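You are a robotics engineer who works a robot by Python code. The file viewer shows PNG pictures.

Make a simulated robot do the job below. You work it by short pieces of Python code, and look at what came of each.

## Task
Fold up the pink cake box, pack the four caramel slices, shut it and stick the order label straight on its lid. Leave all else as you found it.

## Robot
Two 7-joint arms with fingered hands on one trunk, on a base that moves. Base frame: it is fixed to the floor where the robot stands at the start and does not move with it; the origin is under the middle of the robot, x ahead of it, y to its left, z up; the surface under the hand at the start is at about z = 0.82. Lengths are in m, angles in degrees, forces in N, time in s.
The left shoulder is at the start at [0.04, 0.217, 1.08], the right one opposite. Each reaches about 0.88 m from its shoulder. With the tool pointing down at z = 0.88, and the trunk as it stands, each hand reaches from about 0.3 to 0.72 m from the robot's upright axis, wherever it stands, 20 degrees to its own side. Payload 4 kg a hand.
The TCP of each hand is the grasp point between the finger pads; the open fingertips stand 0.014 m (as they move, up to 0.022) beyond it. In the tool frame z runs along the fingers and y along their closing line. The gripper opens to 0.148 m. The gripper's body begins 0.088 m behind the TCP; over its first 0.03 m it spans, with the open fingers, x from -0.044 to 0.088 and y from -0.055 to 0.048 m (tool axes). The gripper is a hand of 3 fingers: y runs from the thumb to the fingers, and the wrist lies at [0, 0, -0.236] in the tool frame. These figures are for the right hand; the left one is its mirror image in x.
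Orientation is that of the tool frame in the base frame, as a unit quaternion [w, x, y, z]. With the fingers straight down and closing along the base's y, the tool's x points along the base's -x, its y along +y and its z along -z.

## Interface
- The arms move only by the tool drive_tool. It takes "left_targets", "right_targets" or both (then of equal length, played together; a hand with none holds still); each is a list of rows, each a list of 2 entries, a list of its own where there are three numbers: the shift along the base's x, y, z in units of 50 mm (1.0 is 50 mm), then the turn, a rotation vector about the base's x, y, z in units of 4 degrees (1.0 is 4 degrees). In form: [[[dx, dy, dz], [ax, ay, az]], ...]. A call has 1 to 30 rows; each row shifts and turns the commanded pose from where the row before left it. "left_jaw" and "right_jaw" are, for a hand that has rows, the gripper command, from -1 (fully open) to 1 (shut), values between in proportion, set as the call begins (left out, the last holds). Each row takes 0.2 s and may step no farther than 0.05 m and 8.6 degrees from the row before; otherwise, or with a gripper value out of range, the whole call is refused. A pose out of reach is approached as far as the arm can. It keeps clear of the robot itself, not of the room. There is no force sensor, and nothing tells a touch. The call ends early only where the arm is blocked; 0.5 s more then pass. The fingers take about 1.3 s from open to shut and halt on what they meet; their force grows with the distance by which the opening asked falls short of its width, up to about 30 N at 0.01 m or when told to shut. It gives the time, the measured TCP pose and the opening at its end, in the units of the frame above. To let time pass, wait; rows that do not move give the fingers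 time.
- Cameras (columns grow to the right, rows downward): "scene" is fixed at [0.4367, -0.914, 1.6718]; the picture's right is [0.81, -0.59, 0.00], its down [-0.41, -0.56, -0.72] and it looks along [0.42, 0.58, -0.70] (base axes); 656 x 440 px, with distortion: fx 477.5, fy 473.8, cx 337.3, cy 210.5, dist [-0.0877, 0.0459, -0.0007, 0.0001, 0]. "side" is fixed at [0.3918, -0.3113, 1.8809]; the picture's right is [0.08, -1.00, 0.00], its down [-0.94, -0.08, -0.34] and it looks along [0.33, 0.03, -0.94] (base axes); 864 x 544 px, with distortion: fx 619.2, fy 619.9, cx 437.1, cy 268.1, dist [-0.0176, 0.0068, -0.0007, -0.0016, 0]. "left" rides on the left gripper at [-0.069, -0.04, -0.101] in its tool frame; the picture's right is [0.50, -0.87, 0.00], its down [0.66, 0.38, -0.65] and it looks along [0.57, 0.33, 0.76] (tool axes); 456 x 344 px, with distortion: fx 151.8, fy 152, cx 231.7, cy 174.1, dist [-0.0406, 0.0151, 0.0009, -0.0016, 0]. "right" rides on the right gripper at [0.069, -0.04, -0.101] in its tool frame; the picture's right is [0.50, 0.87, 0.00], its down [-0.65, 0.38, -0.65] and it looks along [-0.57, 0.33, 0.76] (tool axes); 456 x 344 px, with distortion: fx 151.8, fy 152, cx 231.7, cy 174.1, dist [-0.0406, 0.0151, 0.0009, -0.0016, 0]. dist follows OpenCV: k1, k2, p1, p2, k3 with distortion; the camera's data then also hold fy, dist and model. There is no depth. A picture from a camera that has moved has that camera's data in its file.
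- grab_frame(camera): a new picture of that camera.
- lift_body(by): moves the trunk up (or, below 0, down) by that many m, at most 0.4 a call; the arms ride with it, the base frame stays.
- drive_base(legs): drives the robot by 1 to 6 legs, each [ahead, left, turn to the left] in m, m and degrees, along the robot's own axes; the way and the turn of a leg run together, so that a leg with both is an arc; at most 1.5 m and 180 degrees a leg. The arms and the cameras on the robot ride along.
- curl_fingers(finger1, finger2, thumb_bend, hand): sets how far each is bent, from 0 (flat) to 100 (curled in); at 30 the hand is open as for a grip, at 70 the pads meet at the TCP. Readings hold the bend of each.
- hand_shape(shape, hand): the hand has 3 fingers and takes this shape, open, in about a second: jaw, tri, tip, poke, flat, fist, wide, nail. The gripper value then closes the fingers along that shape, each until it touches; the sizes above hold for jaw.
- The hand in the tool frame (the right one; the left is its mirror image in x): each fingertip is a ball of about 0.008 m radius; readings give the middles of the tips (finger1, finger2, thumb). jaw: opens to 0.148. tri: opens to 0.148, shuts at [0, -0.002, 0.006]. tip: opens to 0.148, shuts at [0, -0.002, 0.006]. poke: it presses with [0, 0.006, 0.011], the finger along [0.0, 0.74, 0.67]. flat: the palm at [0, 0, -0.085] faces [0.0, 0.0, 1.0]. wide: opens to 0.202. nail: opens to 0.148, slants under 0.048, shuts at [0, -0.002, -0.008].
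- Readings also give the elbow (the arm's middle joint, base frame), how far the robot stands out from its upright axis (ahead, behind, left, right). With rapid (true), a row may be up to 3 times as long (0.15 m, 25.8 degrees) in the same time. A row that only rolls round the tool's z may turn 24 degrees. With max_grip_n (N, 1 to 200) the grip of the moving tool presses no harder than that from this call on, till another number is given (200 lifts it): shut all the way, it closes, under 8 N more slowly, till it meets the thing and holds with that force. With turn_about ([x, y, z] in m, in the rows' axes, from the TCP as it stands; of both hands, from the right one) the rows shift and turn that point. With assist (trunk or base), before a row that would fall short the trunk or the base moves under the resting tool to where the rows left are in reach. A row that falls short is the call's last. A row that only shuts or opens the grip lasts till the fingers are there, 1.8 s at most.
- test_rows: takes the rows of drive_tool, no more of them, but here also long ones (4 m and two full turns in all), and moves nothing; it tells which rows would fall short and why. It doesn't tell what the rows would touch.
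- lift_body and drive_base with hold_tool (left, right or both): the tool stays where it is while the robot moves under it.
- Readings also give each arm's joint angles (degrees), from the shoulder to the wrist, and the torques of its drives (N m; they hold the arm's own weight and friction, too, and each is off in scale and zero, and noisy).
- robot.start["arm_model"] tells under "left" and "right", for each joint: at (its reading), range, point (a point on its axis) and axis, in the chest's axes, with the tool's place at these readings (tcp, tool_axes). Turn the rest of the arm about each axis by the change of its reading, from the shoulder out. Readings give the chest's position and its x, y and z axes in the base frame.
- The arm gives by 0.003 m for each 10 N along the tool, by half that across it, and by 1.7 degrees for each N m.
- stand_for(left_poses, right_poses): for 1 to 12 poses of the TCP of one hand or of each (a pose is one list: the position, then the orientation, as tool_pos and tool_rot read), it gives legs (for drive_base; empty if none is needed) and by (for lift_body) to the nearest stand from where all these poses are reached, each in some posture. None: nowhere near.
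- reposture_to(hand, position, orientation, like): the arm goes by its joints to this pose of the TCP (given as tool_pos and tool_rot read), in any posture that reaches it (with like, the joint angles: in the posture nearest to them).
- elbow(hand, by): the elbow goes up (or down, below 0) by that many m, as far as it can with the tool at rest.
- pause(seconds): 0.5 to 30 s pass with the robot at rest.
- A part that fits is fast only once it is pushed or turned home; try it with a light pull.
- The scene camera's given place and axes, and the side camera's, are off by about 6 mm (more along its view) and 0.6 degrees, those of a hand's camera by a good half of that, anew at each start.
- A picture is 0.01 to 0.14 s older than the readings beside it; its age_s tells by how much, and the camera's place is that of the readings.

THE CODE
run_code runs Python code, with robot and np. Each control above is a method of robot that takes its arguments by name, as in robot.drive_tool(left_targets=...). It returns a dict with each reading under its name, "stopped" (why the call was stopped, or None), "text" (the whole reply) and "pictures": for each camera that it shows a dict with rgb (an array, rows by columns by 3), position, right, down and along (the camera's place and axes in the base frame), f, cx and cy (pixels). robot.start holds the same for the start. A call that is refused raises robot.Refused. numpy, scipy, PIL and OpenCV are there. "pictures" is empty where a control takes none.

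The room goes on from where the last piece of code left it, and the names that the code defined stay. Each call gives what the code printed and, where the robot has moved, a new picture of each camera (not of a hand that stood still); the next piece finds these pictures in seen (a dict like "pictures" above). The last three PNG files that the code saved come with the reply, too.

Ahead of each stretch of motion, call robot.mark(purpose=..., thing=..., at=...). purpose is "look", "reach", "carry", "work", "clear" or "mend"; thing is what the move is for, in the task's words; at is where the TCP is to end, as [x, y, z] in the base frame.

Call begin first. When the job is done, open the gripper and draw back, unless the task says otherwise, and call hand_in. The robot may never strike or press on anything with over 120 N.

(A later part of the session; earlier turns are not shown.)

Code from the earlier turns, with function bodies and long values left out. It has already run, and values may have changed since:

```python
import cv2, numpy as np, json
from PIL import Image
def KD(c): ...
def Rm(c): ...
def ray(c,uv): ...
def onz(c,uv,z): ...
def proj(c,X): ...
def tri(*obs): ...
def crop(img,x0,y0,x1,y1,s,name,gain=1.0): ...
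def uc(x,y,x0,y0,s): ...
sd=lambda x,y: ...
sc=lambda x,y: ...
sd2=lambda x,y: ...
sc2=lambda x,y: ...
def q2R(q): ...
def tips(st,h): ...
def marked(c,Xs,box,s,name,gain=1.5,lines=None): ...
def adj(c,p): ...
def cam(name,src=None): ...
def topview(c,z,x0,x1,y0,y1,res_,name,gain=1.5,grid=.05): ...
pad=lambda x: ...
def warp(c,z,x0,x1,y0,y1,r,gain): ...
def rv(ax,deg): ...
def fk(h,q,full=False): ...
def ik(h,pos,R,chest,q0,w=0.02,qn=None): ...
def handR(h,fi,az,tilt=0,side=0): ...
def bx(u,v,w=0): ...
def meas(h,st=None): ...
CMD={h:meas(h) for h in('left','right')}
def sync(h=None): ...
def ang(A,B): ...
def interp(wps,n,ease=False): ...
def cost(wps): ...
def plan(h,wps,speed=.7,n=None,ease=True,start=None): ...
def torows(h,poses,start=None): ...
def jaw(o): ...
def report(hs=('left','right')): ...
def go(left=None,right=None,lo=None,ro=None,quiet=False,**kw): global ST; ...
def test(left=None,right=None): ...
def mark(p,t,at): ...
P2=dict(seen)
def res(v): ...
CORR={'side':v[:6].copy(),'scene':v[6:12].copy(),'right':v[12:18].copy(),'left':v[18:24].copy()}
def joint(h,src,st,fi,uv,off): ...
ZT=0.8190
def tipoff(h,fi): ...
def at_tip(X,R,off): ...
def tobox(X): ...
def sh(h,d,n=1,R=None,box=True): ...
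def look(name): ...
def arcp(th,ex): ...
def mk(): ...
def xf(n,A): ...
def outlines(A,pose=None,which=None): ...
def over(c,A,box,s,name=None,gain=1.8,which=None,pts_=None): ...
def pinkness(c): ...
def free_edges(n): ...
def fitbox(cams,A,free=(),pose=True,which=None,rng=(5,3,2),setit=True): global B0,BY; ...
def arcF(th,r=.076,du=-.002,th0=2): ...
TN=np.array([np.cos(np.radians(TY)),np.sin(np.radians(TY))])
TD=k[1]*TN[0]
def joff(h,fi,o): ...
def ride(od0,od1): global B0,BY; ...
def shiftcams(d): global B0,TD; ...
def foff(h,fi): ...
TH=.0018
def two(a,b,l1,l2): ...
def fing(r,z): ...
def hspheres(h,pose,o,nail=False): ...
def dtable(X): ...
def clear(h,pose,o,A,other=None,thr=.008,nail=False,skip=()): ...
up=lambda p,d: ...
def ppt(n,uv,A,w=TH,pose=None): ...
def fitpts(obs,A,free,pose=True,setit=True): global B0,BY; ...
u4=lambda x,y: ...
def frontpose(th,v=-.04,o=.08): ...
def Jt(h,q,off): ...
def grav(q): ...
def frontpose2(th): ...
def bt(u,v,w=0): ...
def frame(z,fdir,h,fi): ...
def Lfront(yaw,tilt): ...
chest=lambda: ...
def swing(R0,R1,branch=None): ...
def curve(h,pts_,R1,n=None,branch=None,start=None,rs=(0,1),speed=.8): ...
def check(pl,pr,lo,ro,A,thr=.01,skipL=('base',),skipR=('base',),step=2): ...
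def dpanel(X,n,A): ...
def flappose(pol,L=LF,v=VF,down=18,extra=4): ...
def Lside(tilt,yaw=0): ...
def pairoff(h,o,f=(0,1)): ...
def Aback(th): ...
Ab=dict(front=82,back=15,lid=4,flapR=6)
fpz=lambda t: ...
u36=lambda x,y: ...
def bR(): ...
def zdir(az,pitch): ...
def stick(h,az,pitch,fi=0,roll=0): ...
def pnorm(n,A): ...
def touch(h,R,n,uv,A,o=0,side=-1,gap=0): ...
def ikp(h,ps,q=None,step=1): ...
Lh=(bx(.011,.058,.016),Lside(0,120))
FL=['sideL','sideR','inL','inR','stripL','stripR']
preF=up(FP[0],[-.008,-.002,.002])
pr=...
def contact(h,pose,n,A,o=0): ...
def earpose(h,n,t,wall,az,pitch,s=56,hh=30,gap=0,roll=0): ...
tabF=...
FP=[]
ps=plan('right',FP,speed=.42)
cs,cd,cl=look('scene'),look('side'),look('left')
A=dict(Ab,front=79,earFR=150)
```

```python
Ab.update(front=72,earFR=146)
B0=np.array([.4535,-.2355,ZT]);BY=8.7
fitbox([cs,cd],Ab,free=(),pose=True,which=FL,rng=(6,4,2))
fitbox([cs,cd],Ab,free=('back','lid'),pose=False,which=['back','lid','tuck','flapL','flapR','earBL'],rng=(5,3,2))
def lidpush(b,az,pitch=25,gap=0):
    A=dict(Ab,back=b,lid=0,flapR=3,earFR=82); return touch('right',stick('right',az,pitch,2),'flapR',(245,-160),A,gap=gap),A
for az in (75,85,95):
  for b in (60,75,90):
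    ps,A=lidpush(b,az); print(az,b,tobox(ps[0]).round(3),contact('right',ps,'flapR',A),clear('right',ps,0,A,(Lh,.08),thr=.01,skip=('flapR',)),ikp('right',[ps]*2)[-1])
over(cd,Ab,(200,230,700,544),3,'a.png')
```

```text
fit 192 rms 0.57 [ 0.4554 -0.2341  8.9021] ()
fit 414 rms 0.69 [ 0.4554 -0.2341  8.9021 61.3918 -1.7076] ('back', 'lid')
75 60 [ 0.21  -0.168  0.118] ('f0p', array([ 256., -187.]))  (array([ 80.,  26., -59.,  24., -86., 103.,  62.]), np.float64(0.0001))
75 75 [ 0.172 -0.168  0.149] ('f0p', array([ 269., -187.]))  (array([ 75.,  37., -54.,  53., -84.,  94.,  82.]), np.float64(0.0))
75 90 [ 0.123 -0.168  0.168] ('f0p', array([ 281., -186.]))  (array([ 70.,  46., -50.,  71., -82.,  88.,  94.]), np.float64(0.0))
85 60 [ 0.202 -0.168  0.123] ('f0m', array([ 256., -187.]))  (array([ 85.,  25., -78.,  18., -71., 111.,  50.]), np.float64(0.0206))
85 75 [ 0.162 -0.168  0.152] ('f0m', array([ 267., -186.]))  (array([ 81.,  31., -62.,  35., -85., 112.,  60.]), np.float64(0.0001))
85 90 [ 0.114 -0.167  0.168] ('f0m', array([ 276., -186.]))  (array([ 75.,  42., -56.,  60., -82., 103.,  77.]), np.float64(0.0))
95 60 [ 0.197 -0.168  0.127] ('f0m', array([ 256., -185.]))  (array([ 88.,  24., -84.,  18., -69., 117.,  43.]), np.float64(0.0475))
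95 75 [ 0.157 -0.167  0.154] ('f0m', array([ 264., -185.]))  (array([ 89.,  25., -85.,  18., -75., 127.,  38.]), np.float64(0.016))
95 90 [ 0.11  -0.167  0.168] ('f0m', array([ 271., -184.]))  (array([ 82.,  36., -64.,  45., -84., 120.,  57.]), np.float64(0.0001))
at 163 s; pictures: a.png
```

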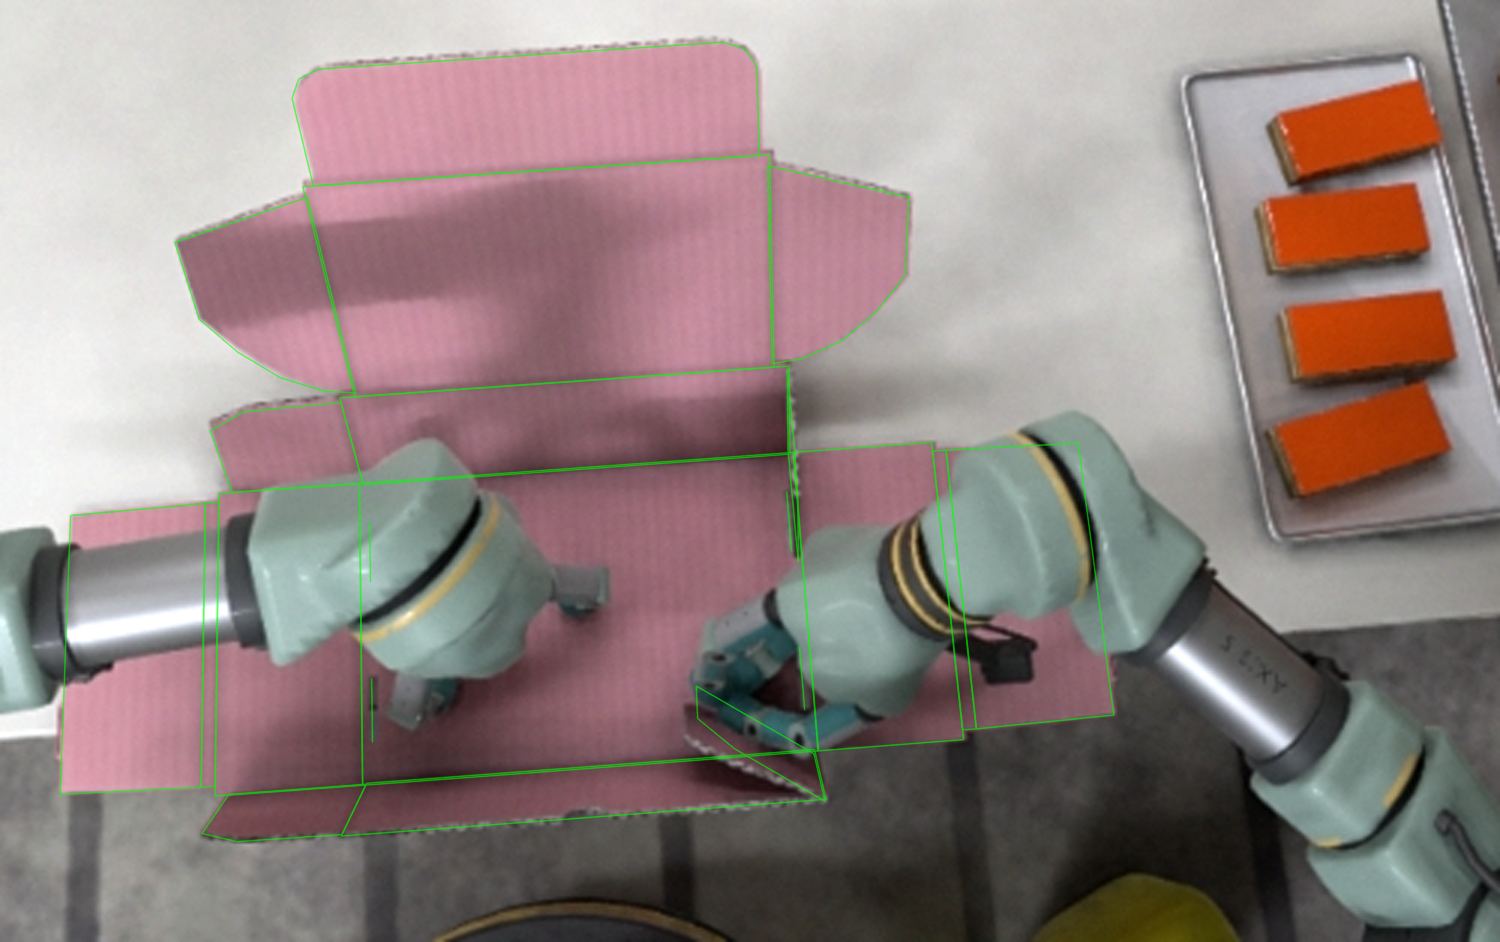

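```python
P60=lidpush(58,70)[0]; P75=lidpush(75,74)[0]; P90=lidpush(91,78)[0]
p1=curve('right',[bx(-.028,-.108,.034),bx(-.024,-.15,.042),bx(.02,-.205,.07),bx(.12,-.228,.105),bx(.195,-.215,.115),P60[0]+bR()@np.array([0,-.004,0])],P60[1],speed=.72,rs=(.15,.9))
p2=plan('right',[up(P75,[0,-.003,0]),up(P90,[0,-.003,0])],speed=.4,start=p1[-1])
print(len(p1),len(p2))
check(None,p1,.08,0,lambda i:dict(Ab,earFR=[150,140,125,110,95,85,80][min(i,6)]),thr=.008,step=1,skipL=('base','back'))
test(None,p1+p2)
```

```text
17 6
0 L[ table:f0d -8,f1d -8,f2d -8 ] R[  ]
every row is in reach
right fingertips at the last pose, as now bent (base frame): [[0.591, -0.376, 0.99], [0.603, -0.377, 0.99], [0.597, -0.381, 0.981]]
at 163 s; pictures: scene, side
```

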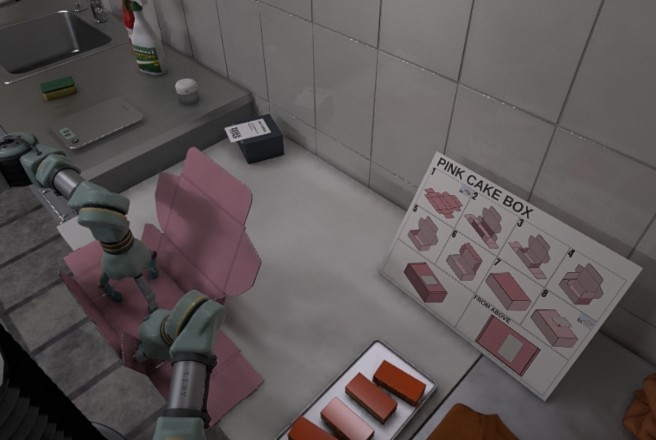

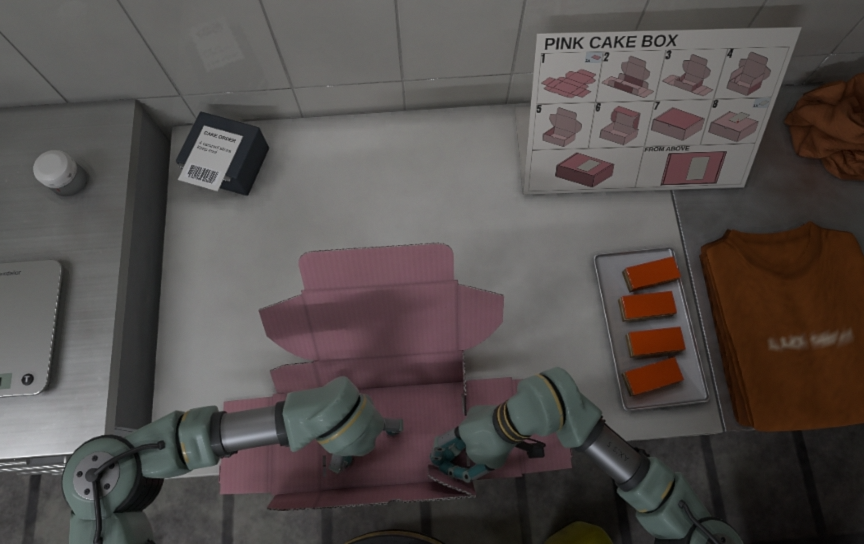

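```python
mark('work','pink cake box back wall',p2[-1][0])
go(None,p1+p2)
cs,cd,cl=look('scene'),look('side'),look('left')
Ab.update(back=87,lid=2,flapR=5,earFR=85,front=72)
fitbox([cs,cd],Ab,free=(),pose=True,which=FL,rng=(6,4,2))
fitbox([cs,cd],Ab,free=('back','lid'),pose=False,which=['back','lid','tuck','flapL','earBL'],rng=(8,5,3,2))
over(cd,Ab,(200,270,700,544),3,'a.png'); over(cl,Ab,(130,200,330,344),5,'b.png'); over(cs,Ab,(30,140,300,440),4,'c.png')
```

```text
right pos [ 0.5967 -0.3836  0.9889] err [-0.3  0.9  0.8] ang 0.5 open 0.0 bend [70.0, 70.0, 70.0] q [71.3, 46.4, -51.8, 71.3, -80.3, 90.8, 90.7] 
   tips [[0.0058, 0.0046, 0.0061], [-0.006, 0.0041, 0.0059], [0.0001, -0.0057, 0.0061]] tq [14.26, 2.02, 3.58, 2.35, 0.74, 0.09, 0.02]
fit 210 rms 0.62 [ 0.4553 -0.2352  8.8446] ()
fit 133 rms 1.09 [ 0.4553 -0.2352  8.8446 86.9683  3.4038] ('back', 'lid')
at 168 s; pictures: scene, right, side, a.png, b.png, c.png
```

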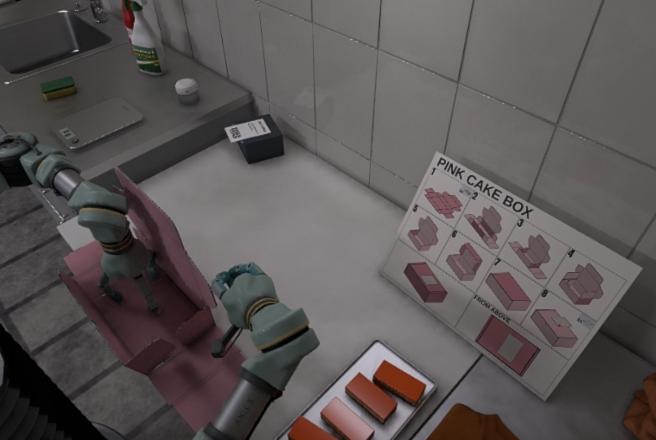

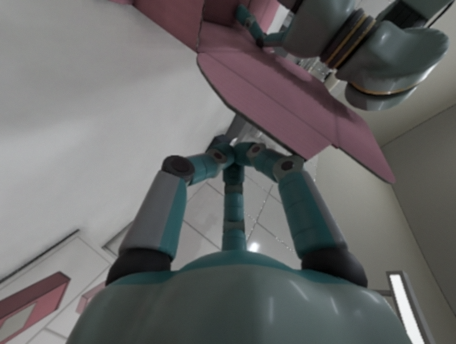

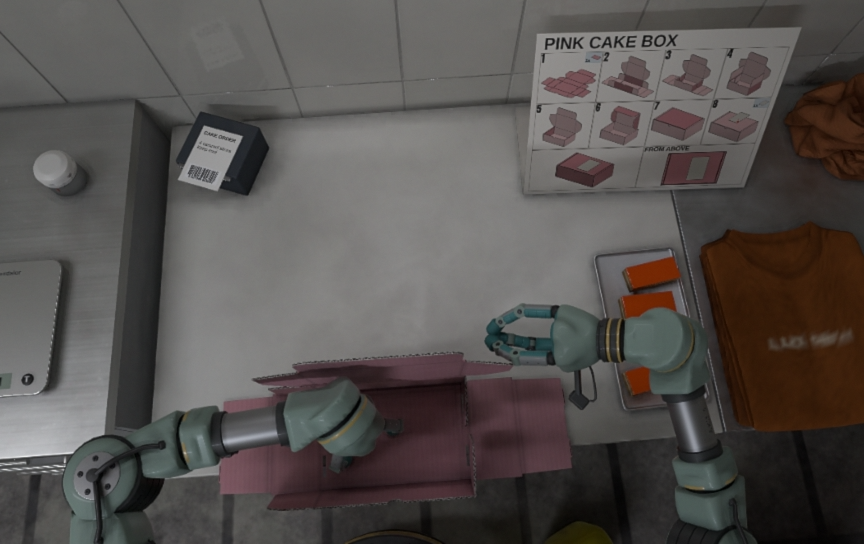

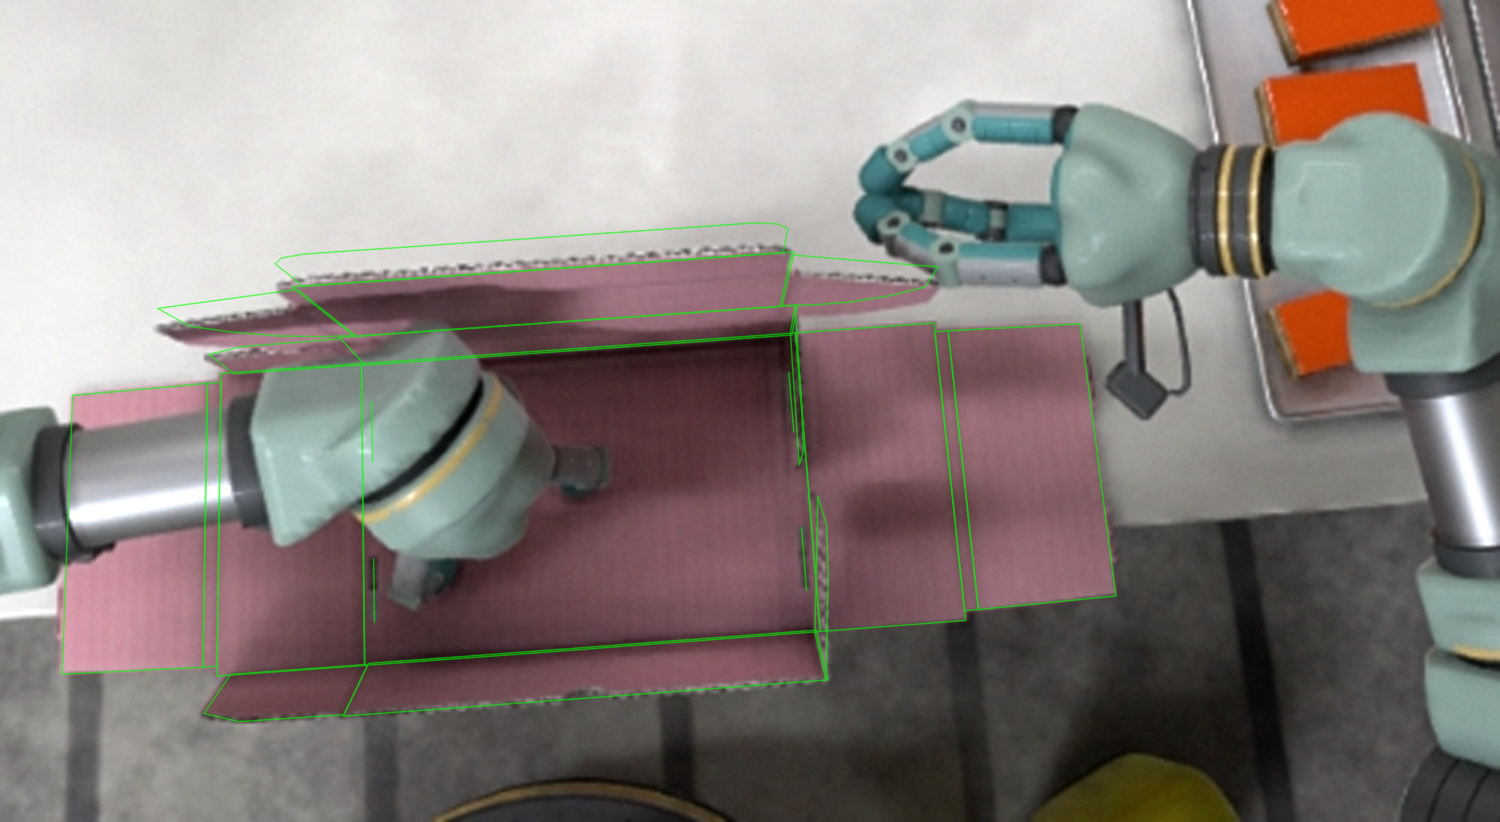

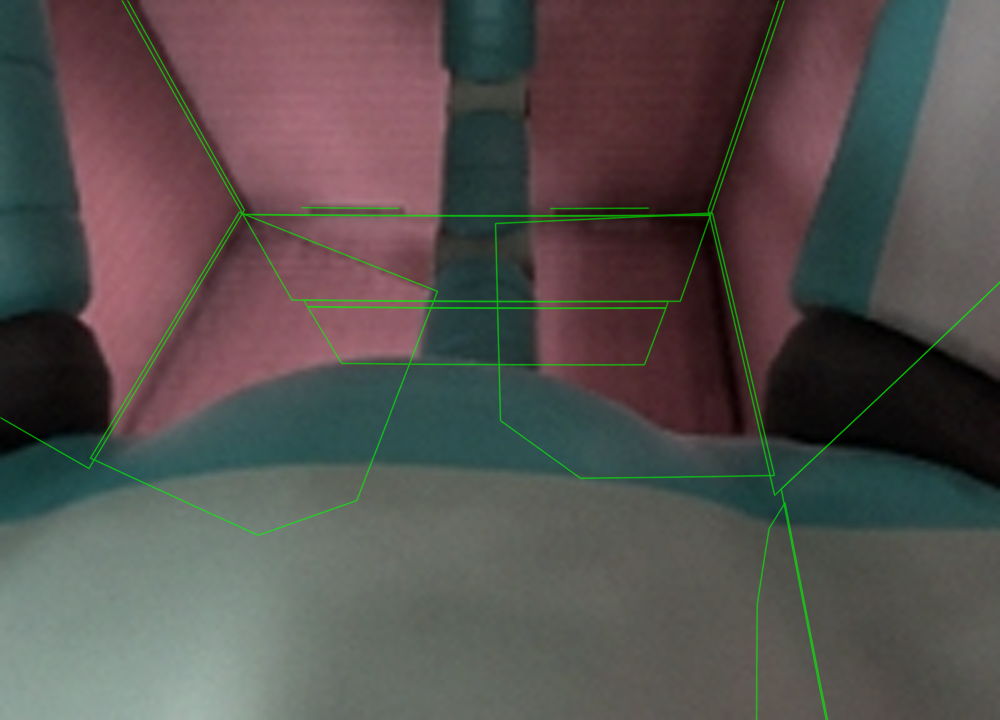

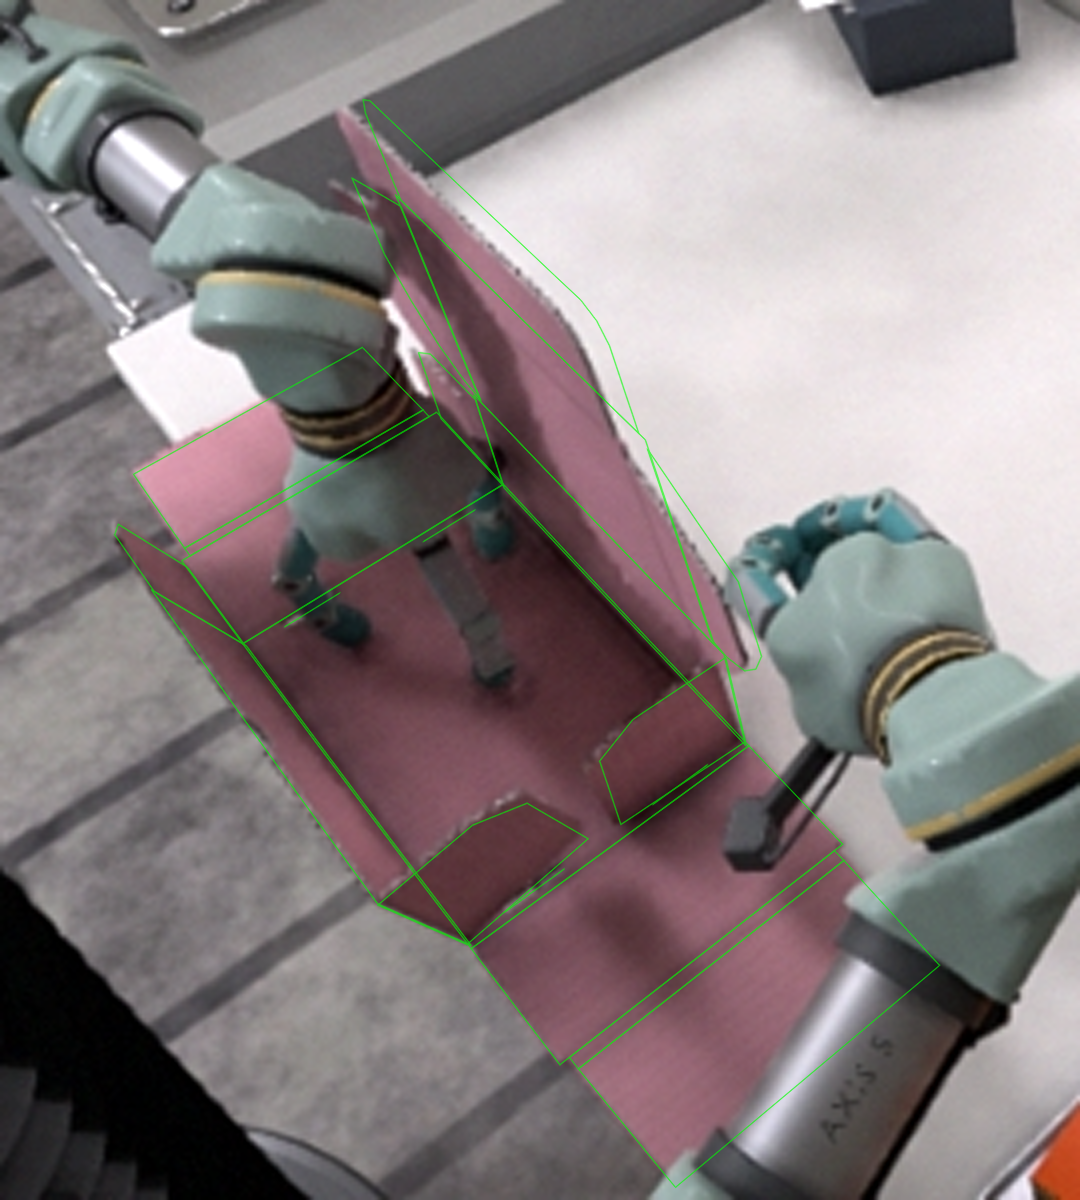

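```python
Ab.update(back=83,lid=1,flapR=3,earFR=88,earBR=92,front=72)
def edge_u(v): return float((TD-TN[:2]@bx(0,v,0)[:2])/(TN[:2]@bR()[:2,0]))
print('edge',[round(edge_u(v),4) for v in (-.28,-.2,.2,.28)])
def SA(S,al,tau,**k): return dict(Ab,**{'side'+S:al,'strip'+S:tau/2,'in'+S:tau/2},**k)
def mind(h,pose,o,n,A,sel=None):
    S,r,l=hspheres(h,pose,o); d=dpanel(S,n,A)-r
    if sel: d=np.array([x for x,y in zip(d,l) if y[:2] in sel])
    return d.min()
LIFT=[]
for al,tau,az,pi,u,d in [(0,0,50,12,-60,58),(5,12,50,12,-60,58),(15,20,54,12,-57,57),(30,22,65,14,-45,55),(45,22,78,18,-25,53),(62,23,88,24,-4,50)]:
    A=SA('R',al,tau); ps=touch('right',stick('right',az,pi,2),'inR',(u,-208-d),A); LIFT.append(ps)
    print(al,tau,tobox(ps[0]).round(3),contact('right',ps,'inR',A),clear('right',ps,0,A,(Lh,.08),thr=.012,skip=('inR',)))
def straddle(h,al,tau,pitch,o,g=0,u=0,w0=None):
    S=h[0].upper(); sg=-1 if S=='R' else 1; A=SA(S,al,tau); R=stick(h,-sg*90,min(pitch,89.99),2)
    if pitch>90: R=rv(bR()[:,0],sg*(pitch-90))@R
    T=ppt('side'+S,[(u,sg*180)],A,TH/2); x=tobox(T-pnorm('side'+S,A)*.0092-R@joff(h,2,o))
    best=None
    for dw in np.arange(.05,-.06,-.0005):
        dirw=(ppt('side'+S,[(0,sg*181)],A)-ppt('side'+S,[(0,sg*180)],A))*1000
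        P=bx(*x)+dw*dirw-pnorm('side'+S,A)*g
        if mind(h,(P,R),o,'in'+S,A,('f0','f1'))<0: best=(P,R); break
    return best,A
ROLL=[]
for al,tau,pi,o in [(90,26,30,.07),(90,45,40,.07),(90,70,54,.07),(90,95,67,.07),(90,115,77,.07),(90,130,84,.07),(90,140,88,.07),(90,150,90,.05),(90,165,90,.03)]:
    ps,A=straddle('right',al,tau,pi,o)
    if ps is None: print(tau,'none'); continue
    ROLL.append(ps)
    print(al,tau,tobox(ps[0]).round(3),contact('right',ps,'inR',A,o),'thumb',tobox(ps[0]+ps[1]@joff('right',2,o)).round(3),clear('right',ps,o,A,(Lh,.08),thr=.01,skip=('inR',)))
for q,e in ikp('right',LIFT+ROLL): print(q,e)
```

```text
edge [-0.0384, -0.0389, -0.0414, -0.0419]
0 0 [-0.064 -0.27  -0.021] ('f1m', array([ -51., -289.])) table:f1m 4,f1d 6
5 12 [-0.064 -0.274  0.008] ('f0d', array([ -77., -265.])) table:f1d 10
15 20 [-0.06  -0.268  0.041] ('f0m', array([ -81., -271.])) 
30 22 [-0.047 -0.249  0.079] ('f0m', array([ -69., -276.])) 
45 22 [-0.026 -0.22   0.108] ('f0d', array([ -32., -263.])) 
62 23 [-0.004 -0.182  0.129] ('f0d', array([ -11., -261.])) 
90 26 [ 0.    -0.115  0.136] ('f1d', array([  37., -275.])) thumb [ 0.    -0.131  0.095] sideR:f2d 9 | stripR:f2d 5
90 45 [ 0.    -0.108  0.116] ('f0d', array([ -37., -258.])) thumb [ 0.    -0.131  0.079] sideR:f2d 0 | stripR:f2d 0
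90 70 [ 0.    -0.1    0.102] ('f1d', array([  37., -252.])) thumb [ 0.    -0.131  0.071] sideR:f2d 0 | stripR:f2d 3
90 95 [ 0.    -0.094  0.087] ('f1d', array([  37., -252.])) thumb [ 0.    -0.131  0.064] sideR:f2d 0 | stripR:f2d 8
90 115 [-0.    -0.091  0.072] ('f0d', array([ -37., -256.])) thumb [ 0.    -0.131  0.057] earBR:f2d 10 | sideR:f2d 0
90 130 [-0.    -0.089  0.058] ('f1d', array([  37., -263.])) thumb [ 0.    -0.131  0.047] earBR:f2d 9 | sideR:f2d 0
90 140 [ 0.    -0.088  0.044] ('f0d', array([ -37., -272.])) thumb [ 0.    -0.131  0.036] earFR:f2d 7 | earBR:f2d 8 | sideR:f2d 0
90 150 [-0.    -0.098  0.048] ('f1d', array([  29., -258.])) thumb [ 0.    -0.131  0.042] earFR:f2d 9 | earBR:f2d 9 | sideR:f2d 0
90 165 [ 0.    -0.108  0.055] ('f0d', array([ -20., -243.])) thumb [-0.    -0.131  0.049] earBR:f2d 9 | sideR:f2d 0
[-15.  69.  -9. 104. -35.  41.  66.] 0.0
[-18.  72.  -5. 107. -32.  40.  68.] 0.0
[-14.  76.  -6. 108. -32.  44.  70.] 0.0
[ 12.  76. -22. 104. -46.  59.  79.] 0.0001
[ 37.  66. -33.  96. -64.  81.  84.] 0.0001
[ 54.  57. -42.  90. -77.  95.  85.] 0.0
[ 60.  51. -46.  97. -84.  91.  98.] 0.0001
[ 65.  50. -52. 100. -92.  93. 103.] 0.0
[  74.   47.  -60.  103. -104.   98.  110.] 0.0001
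[  81.   43.  -69.  105. -113.  105.  115.] 0.0001
[  85.   38.  -76.  105. -120.  110.  117.] 0.0
[  87.   35.  -81.  105. -125.  113.  119.] 0.0
[  88.   33.  -84.  105. -127.  114.  120.] 0.0
[  89.   33.  -85.  105. -128.  116.  119.] 0.0
[  90.   35.  -85.  105. -127.  116.  118.] 0.0002
at 168 s; pictures: none, as the robot has not moved
```

```python
A0=SA('R',0,0)
U0=touch('right',stick('right',44,12,2),'inR',(-63,-268),A0,gap=.004); print(tobox(U0[0]),contact('right',U0,'inR',A0),clear('right',U0,0,A0,thr=.012))
zh=zdir(44,0)
p,R=CMD['right']; c0=tobox(p); print(c0)
pr=curve('right',[bx(c0[0]+.012,c0[1]-.012,c0[2]-.003),bx(c0[0]+.016,-.225,.155),bx(.02,-.29,.10),bx(-.085,-.312,.035),U0[0]-.042*zh+[0,0,.004],U0[0]-.018*zh+[0,0,-.002],U0[0]],U0[1],speed=.75,rs=(.2,.75))
print(len(pr)); check(None,pr,.08,0,lambda i:dict(A0,back=[90,87,85,83][min(i,3)]),thr=.008,step=1,skipL=('base','back','lid','tuck'))
print(ikp('right',pr)[::4]); test(None,pr)
```

```text
[-0.06722172 -0.27207687 -0.02392187] ('f1m', array([ -57., -291.])) inR:f0m 7,f0d 7,f1m 4,f1d 6 | table:f1m 9,f1d 10
[ 0.11703898 -0.16931185  0.16911989]
22
0 L[ table:f0d -8,f1d -8,f2d -8 ] R[ flapR:f0p 7 ]
1 L[ table:f0d -8,f1d -8,f2d -8 ] R[ flapR:f0m 8 ]
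2 L[ table:f0d -8,f1d -8,f2d -8 ] R[  ]
21 L[ table:f0d -8,f1d -8,f2d -8 ] R[ inR:f0m 7,f0d 7,f1m 4,f1d 6 ]
[(array([ 73.,  45., -53.,  66., -81.,  93.,  87.]), np.float64(0.0)), (array([ 74.,  45., -55.,  56., -81.,  99.,  77.]), np.float64(0.0)), (array([ 49.,  65., -41.,  83., -67.,  76.,  88.]), np.float64(0.0001)), (array([ -2.,  91., -26., 104., -12.,  47.,  54.]), np.float64(0.0001)), (array([ -4.,  89., -45., 108.,  23.,  44.,  14.]), np.float64(0.0)), (array([  1.,  83., -44., 109.,  18.,  34.,  22.]), np.float64(0.0))]
every row is in reach
right fingertips at the last pose, as now bent (base frame): [[0.43, -0.505, 0.799], [0.439, -0.512, 0.799], [0.433, -0.51, 0.789]]
at 168 s; pictures: scene, side
```

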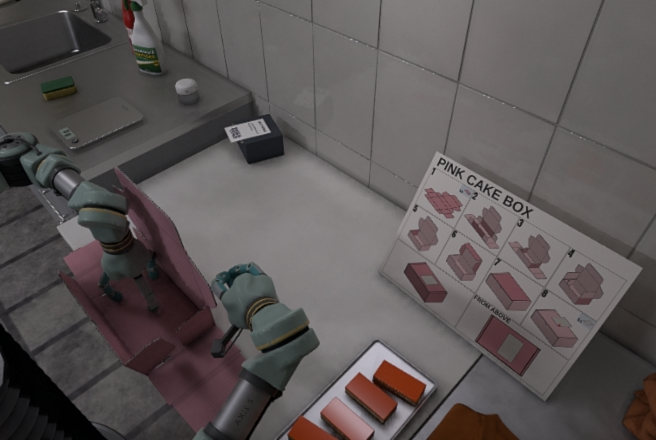

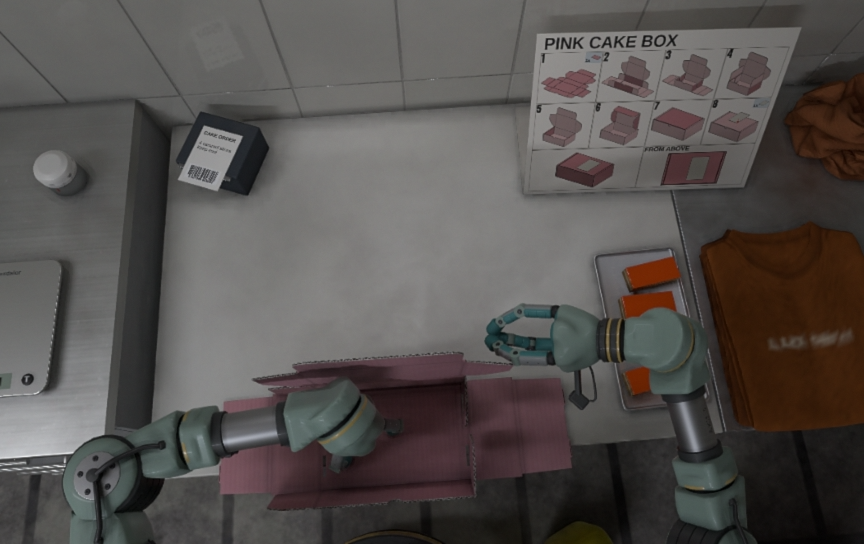

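```python
P0=robot.start['pictures']; print(P0.keys())
Image.fromarray(np.clip(cv2.resize(P0['right']['rgb'],None,fx=3,fy=3,interpolation=cv2.INTER_CUBIC)*1.8,0,255).astype(np.uint8)).save('a.png')
Image.fromarray(np.clip(cv2.resize(P0['left']['rgb'],None,fx=3,fy=3,interpolation=cv2.INTER_CUBIC)*1.8,0,255).astype(np.uint8)).save('b.png')
Image.fromarray(np.clip(cv2.resize(P0['side']['rgb'][400:,400:],None,fx=3,fy=3,interpolation=cv2.INTER_CUBIC)*2.5,0,255).astype(np.uint8)).save('c.png')
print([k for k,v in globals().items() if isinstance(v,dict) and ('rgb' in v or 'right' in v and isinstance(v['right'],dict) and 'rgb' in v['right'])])
```

```text
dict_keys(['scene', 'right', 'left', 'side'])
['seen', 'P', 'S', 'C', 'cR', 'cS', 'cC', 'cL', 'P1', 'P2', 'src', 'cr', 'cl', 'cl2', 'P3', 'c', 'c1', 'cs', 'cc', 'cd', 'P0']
at 168 s; pictures: a.png, b.png, c.png
```

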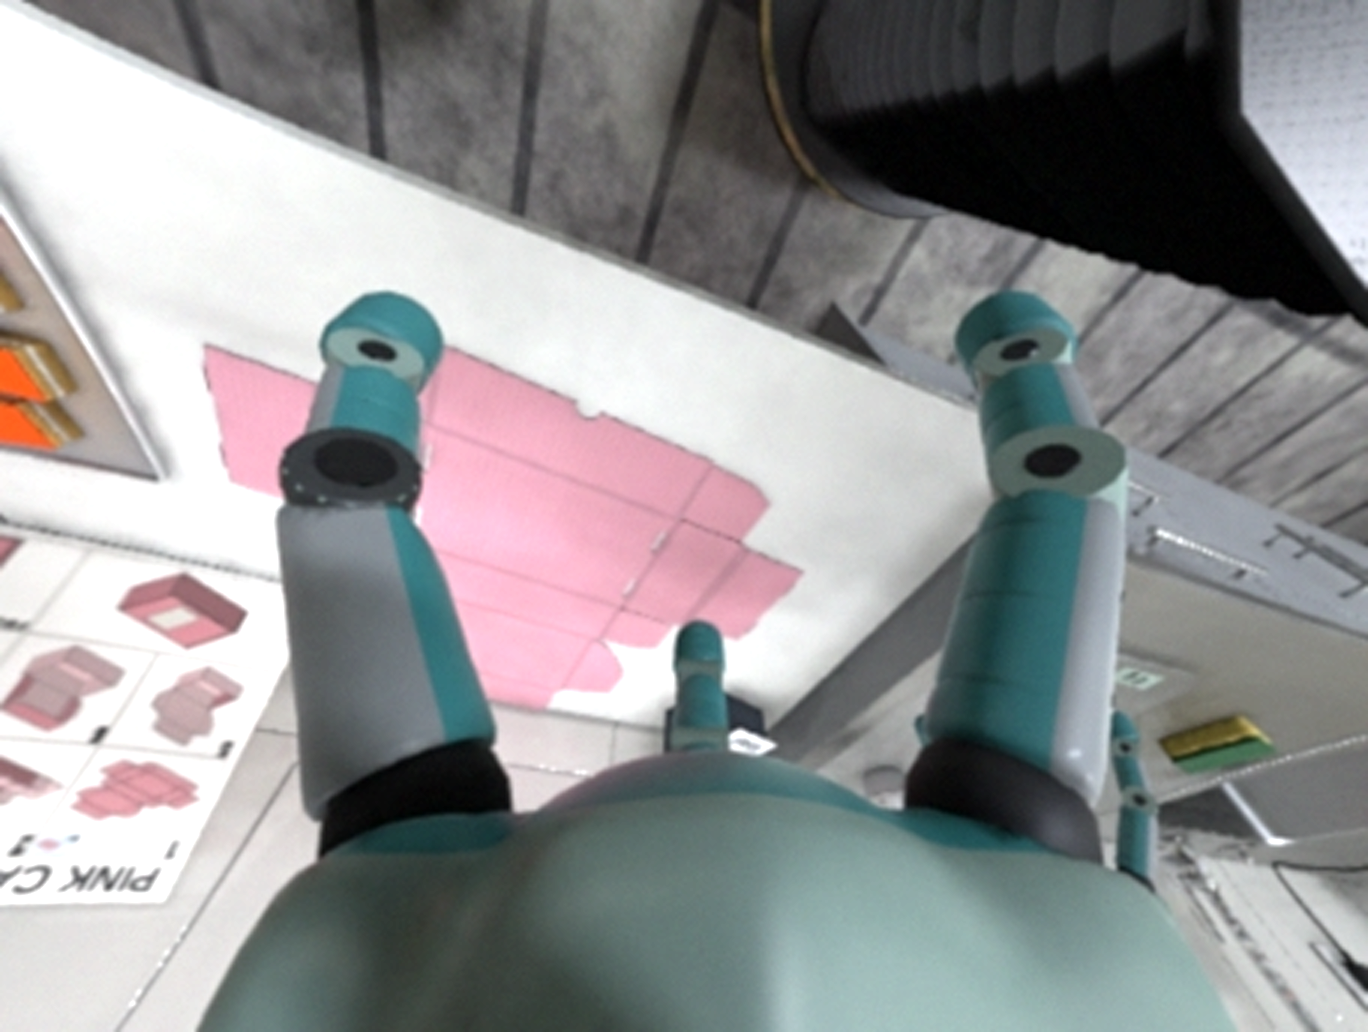

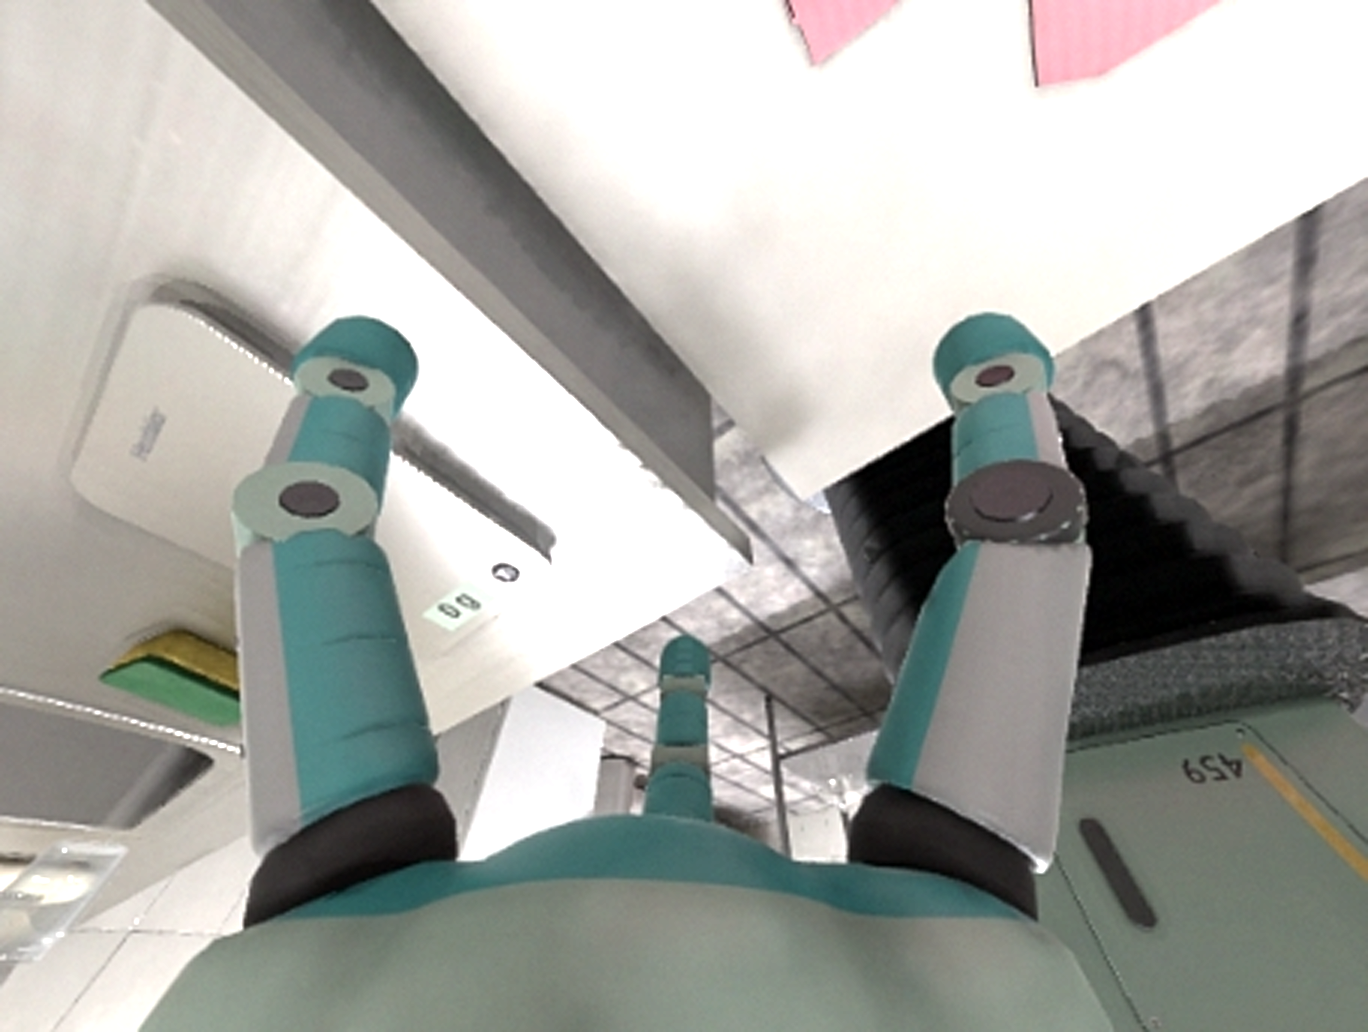

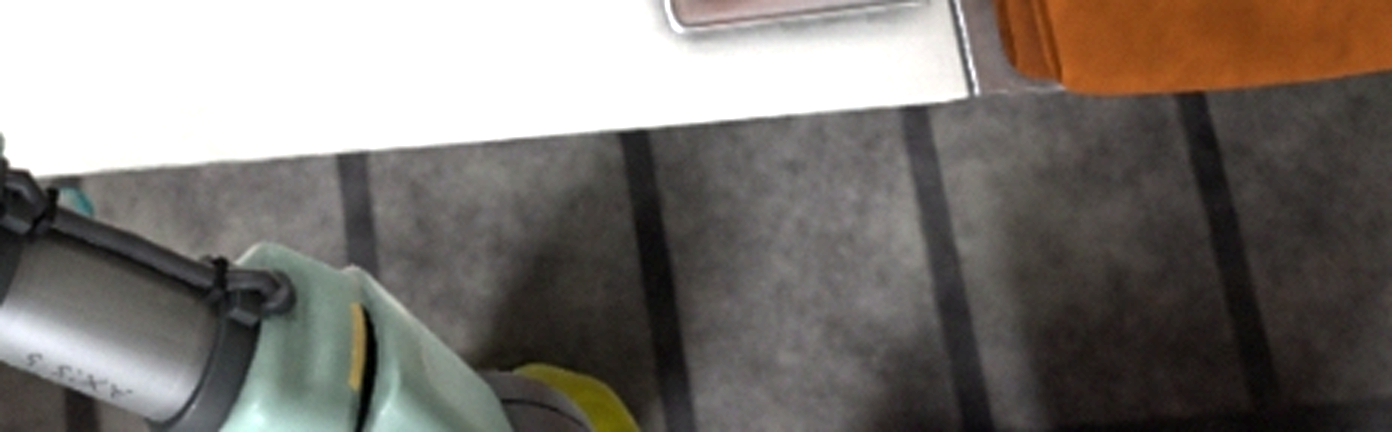

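```python
L_=[]
for nm in ['P','P1','P2','P3','src','S','C']:
    v=globals()[nm]
    if 'rgb' in v: L_.append((nm,v))
    else: L_+=[(nm+k,v[k]) for k in ('right','left') if k in v]
for nm in ['cR','cL','cr','cl2','c','c1','cc']: L_.append((nm,globals()[nm]))
L_=[(n,v) for n,v in L_ if v['rgb'].shape[0]==344]
ims=[]
for n,v in L_:
    a=np.clip(v['rgb']*1.8,0,255).astype(np.uint8).copy(); cv2.putText(a,n,(5,330),0,.8,(255,0,0),2); ims.append(a)
while len(ims)%4: ims.append(np.zeros_like(ims[0]))
Image.fromarray(np.vstack([np.hstack(ims[i:i+4]) for i in range(0,len(ims),4)])).save('a.png')
```

```text
at 168 s; pictures: a.png
```

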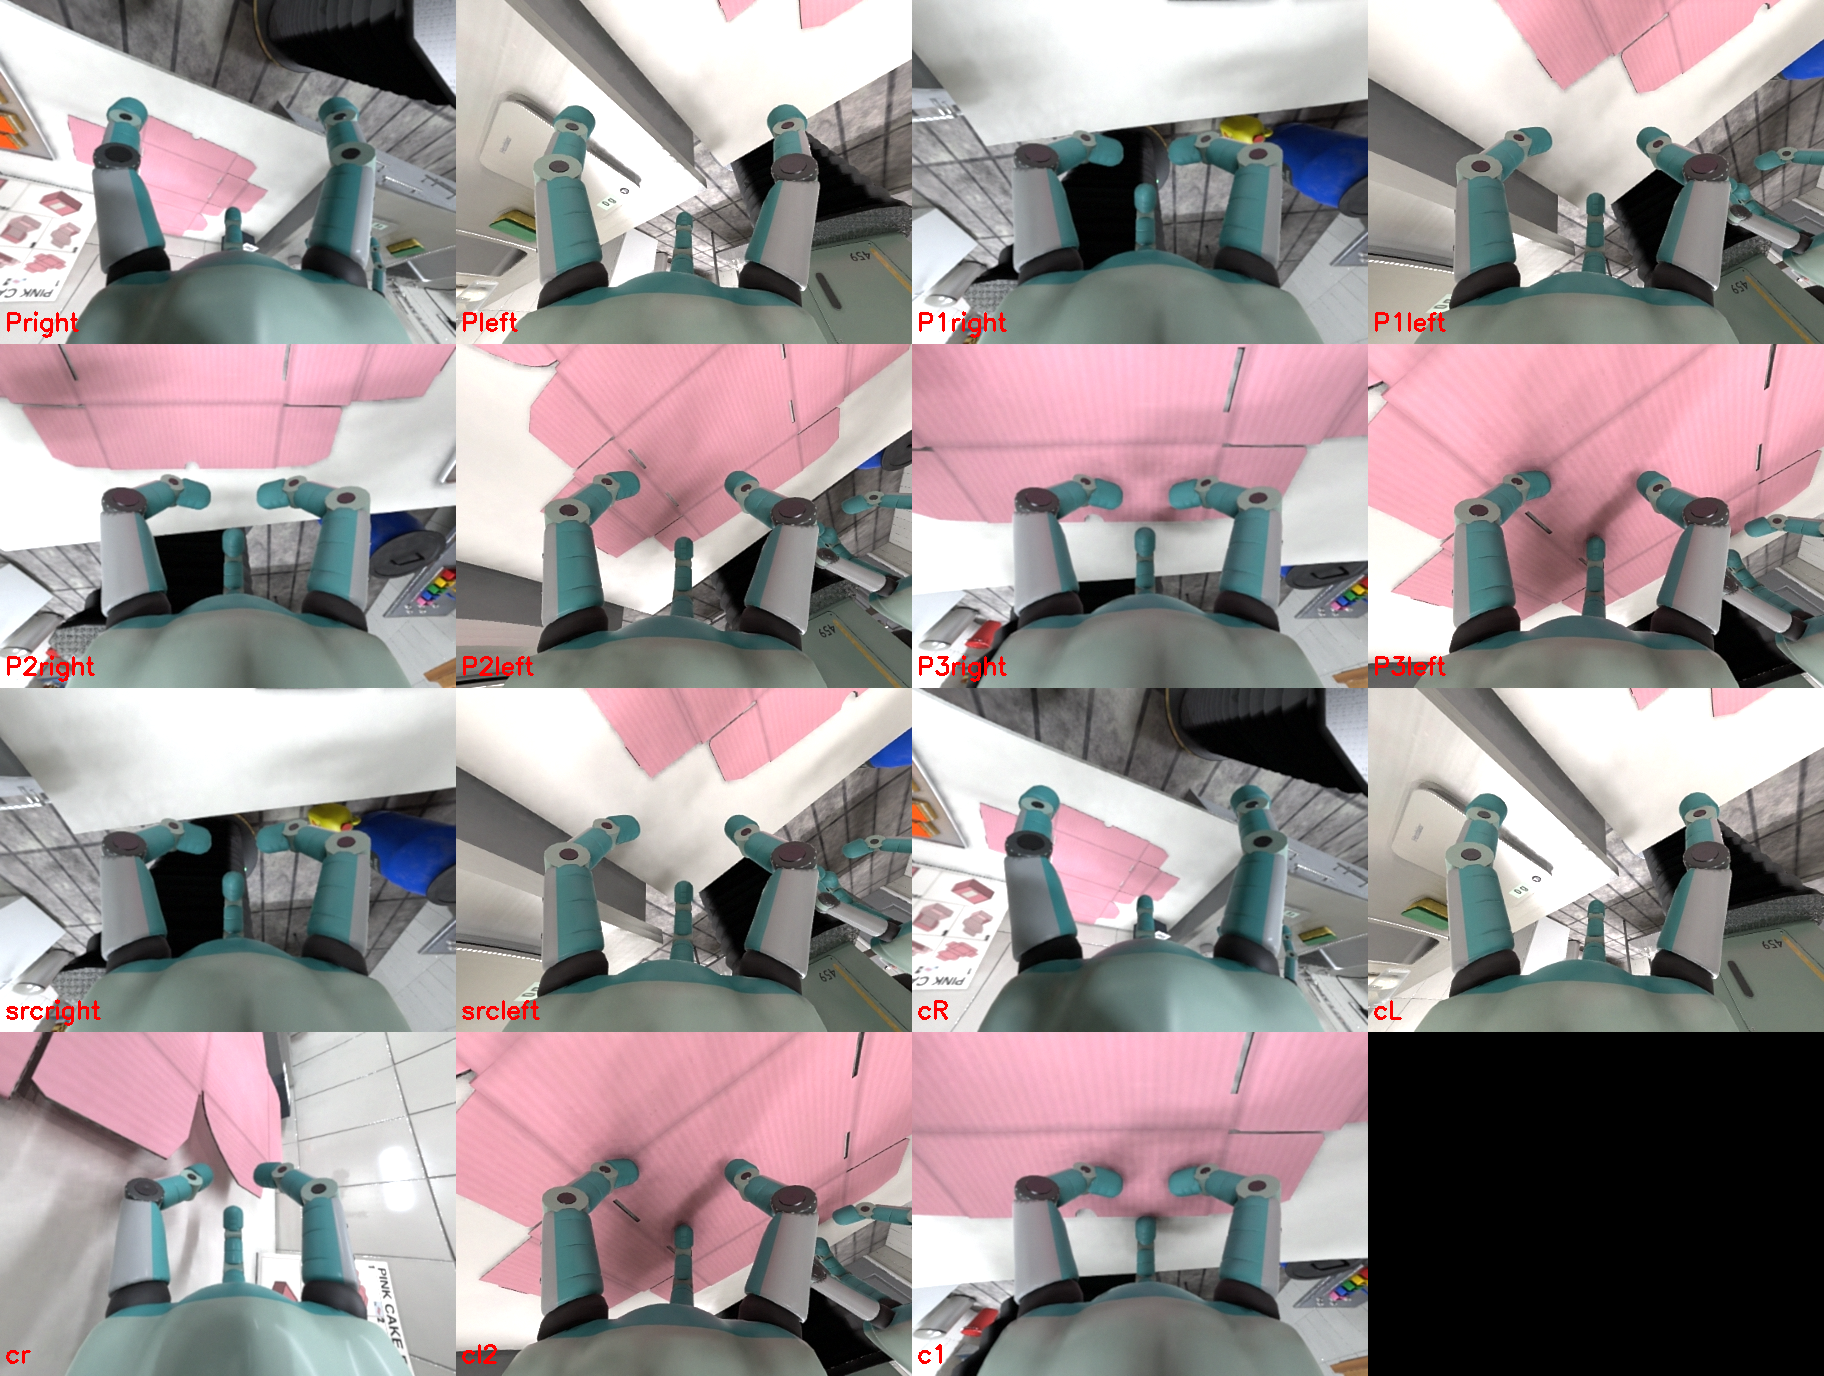

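```python
a,b=adj(P2['right'],CORR['right']),adj(P2['left'],CORR['left'])
Image.fromarray(np.hstack([marked(a,None,(330,140,456,270),6,None,2.5),marked(b,None,(380,60,456,190),6,None,2.5)])).save('a.png')
for z in (.5,.6,.7,.75):
    print(z,[onz(a,p,z).round(2) for p in [(408,208),(372,222),(445,190)]] if False else '')
```

```text
0.5 
0.6 
0.7 
0.75 
at 168 s; pictures: a.png
```

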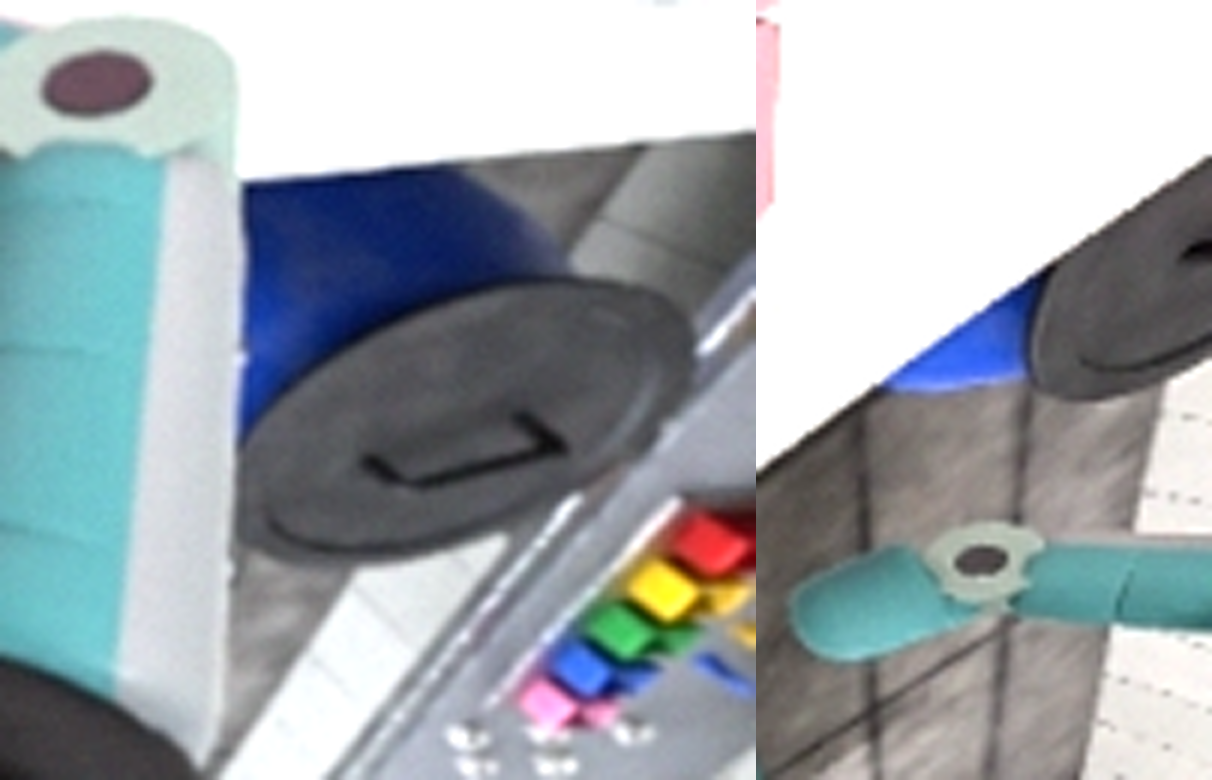

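```python
X,r=tri((a,(330+370/6,140+460/6)),(b,(380+(1188-756)/6,60+255/6))); print(X,r)
for p in [(240,480),(400,320),(560,280),(695,350),(500,520),(300,560)]: print(onz(a,(330+p[0]/6,140+p[1]/6),X[2]).round(2))
```

```text
[ 0.11443299 -1.02498714  0.58089215] [np.float64(0.0002185183364118274), np.float64(0.00021851833641153213)]
[ 0.09 -0.94  0.58]
[ 0.24 -0.97  0.58]
[ 0.28 -1.05  0.58]
[ 0.23 -1.17  0.58]
[ 0.05 -1.16  0.58]
[ 0.   -1.04  0.58]
at 168 s; pictures: none, as the robot has not moved
```

```python
mark('reach','pink cake box right side panel',U0[0])
go(None,pr)
cs,cd,cl,cr=look('scene'),look('side'),look('left'),look('right')
fitbox([cs,cd],Ab,free=(),pose=True,which=FL,rng=(6,4,2))
fitbox([cs,cd],Ab,free=('back','lid'),pose=False,which=['back','lid','tuck','flapL','flapR','earBL'],rng=(8,5,3,2))
over(cd,Ab,(200,270,700,544),3,'a.png'); over(cr,Ab,(0,0,456,344),3,'b.png'); over(cs,Ab,(30,140,300,440),4,'c.png')
```

```text
right pos [ 0.4304 -0.5149  0.7959] err [-0.3 -0.5  0.8] ang 0.1 open 0.0 bend [70.0, 70.0, 70.0] q [4.5, 83.4, -46.6, 109.7, 19.6, 33.2, 21.9] 
   tips [[0.0058, 0.0046, 0.0061], [-0.006, 0.0041, 0.0059], [0.0001, -0.0057, 0.0061]] tq [5.14, 11.67, 3.37, 2.49, 0.26, 0.42, 0.13]
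fit 239 rms 0.71 [ 0.4554 -0.2351  8.8887] ()
fit 299 rms 0.69 [ 0.4554 -0.2351  8.8887 75.8458  0.4993] ('back', 'lid')
at 173 s; pictures: scene, right, side, a.png, b.png, c.png
```

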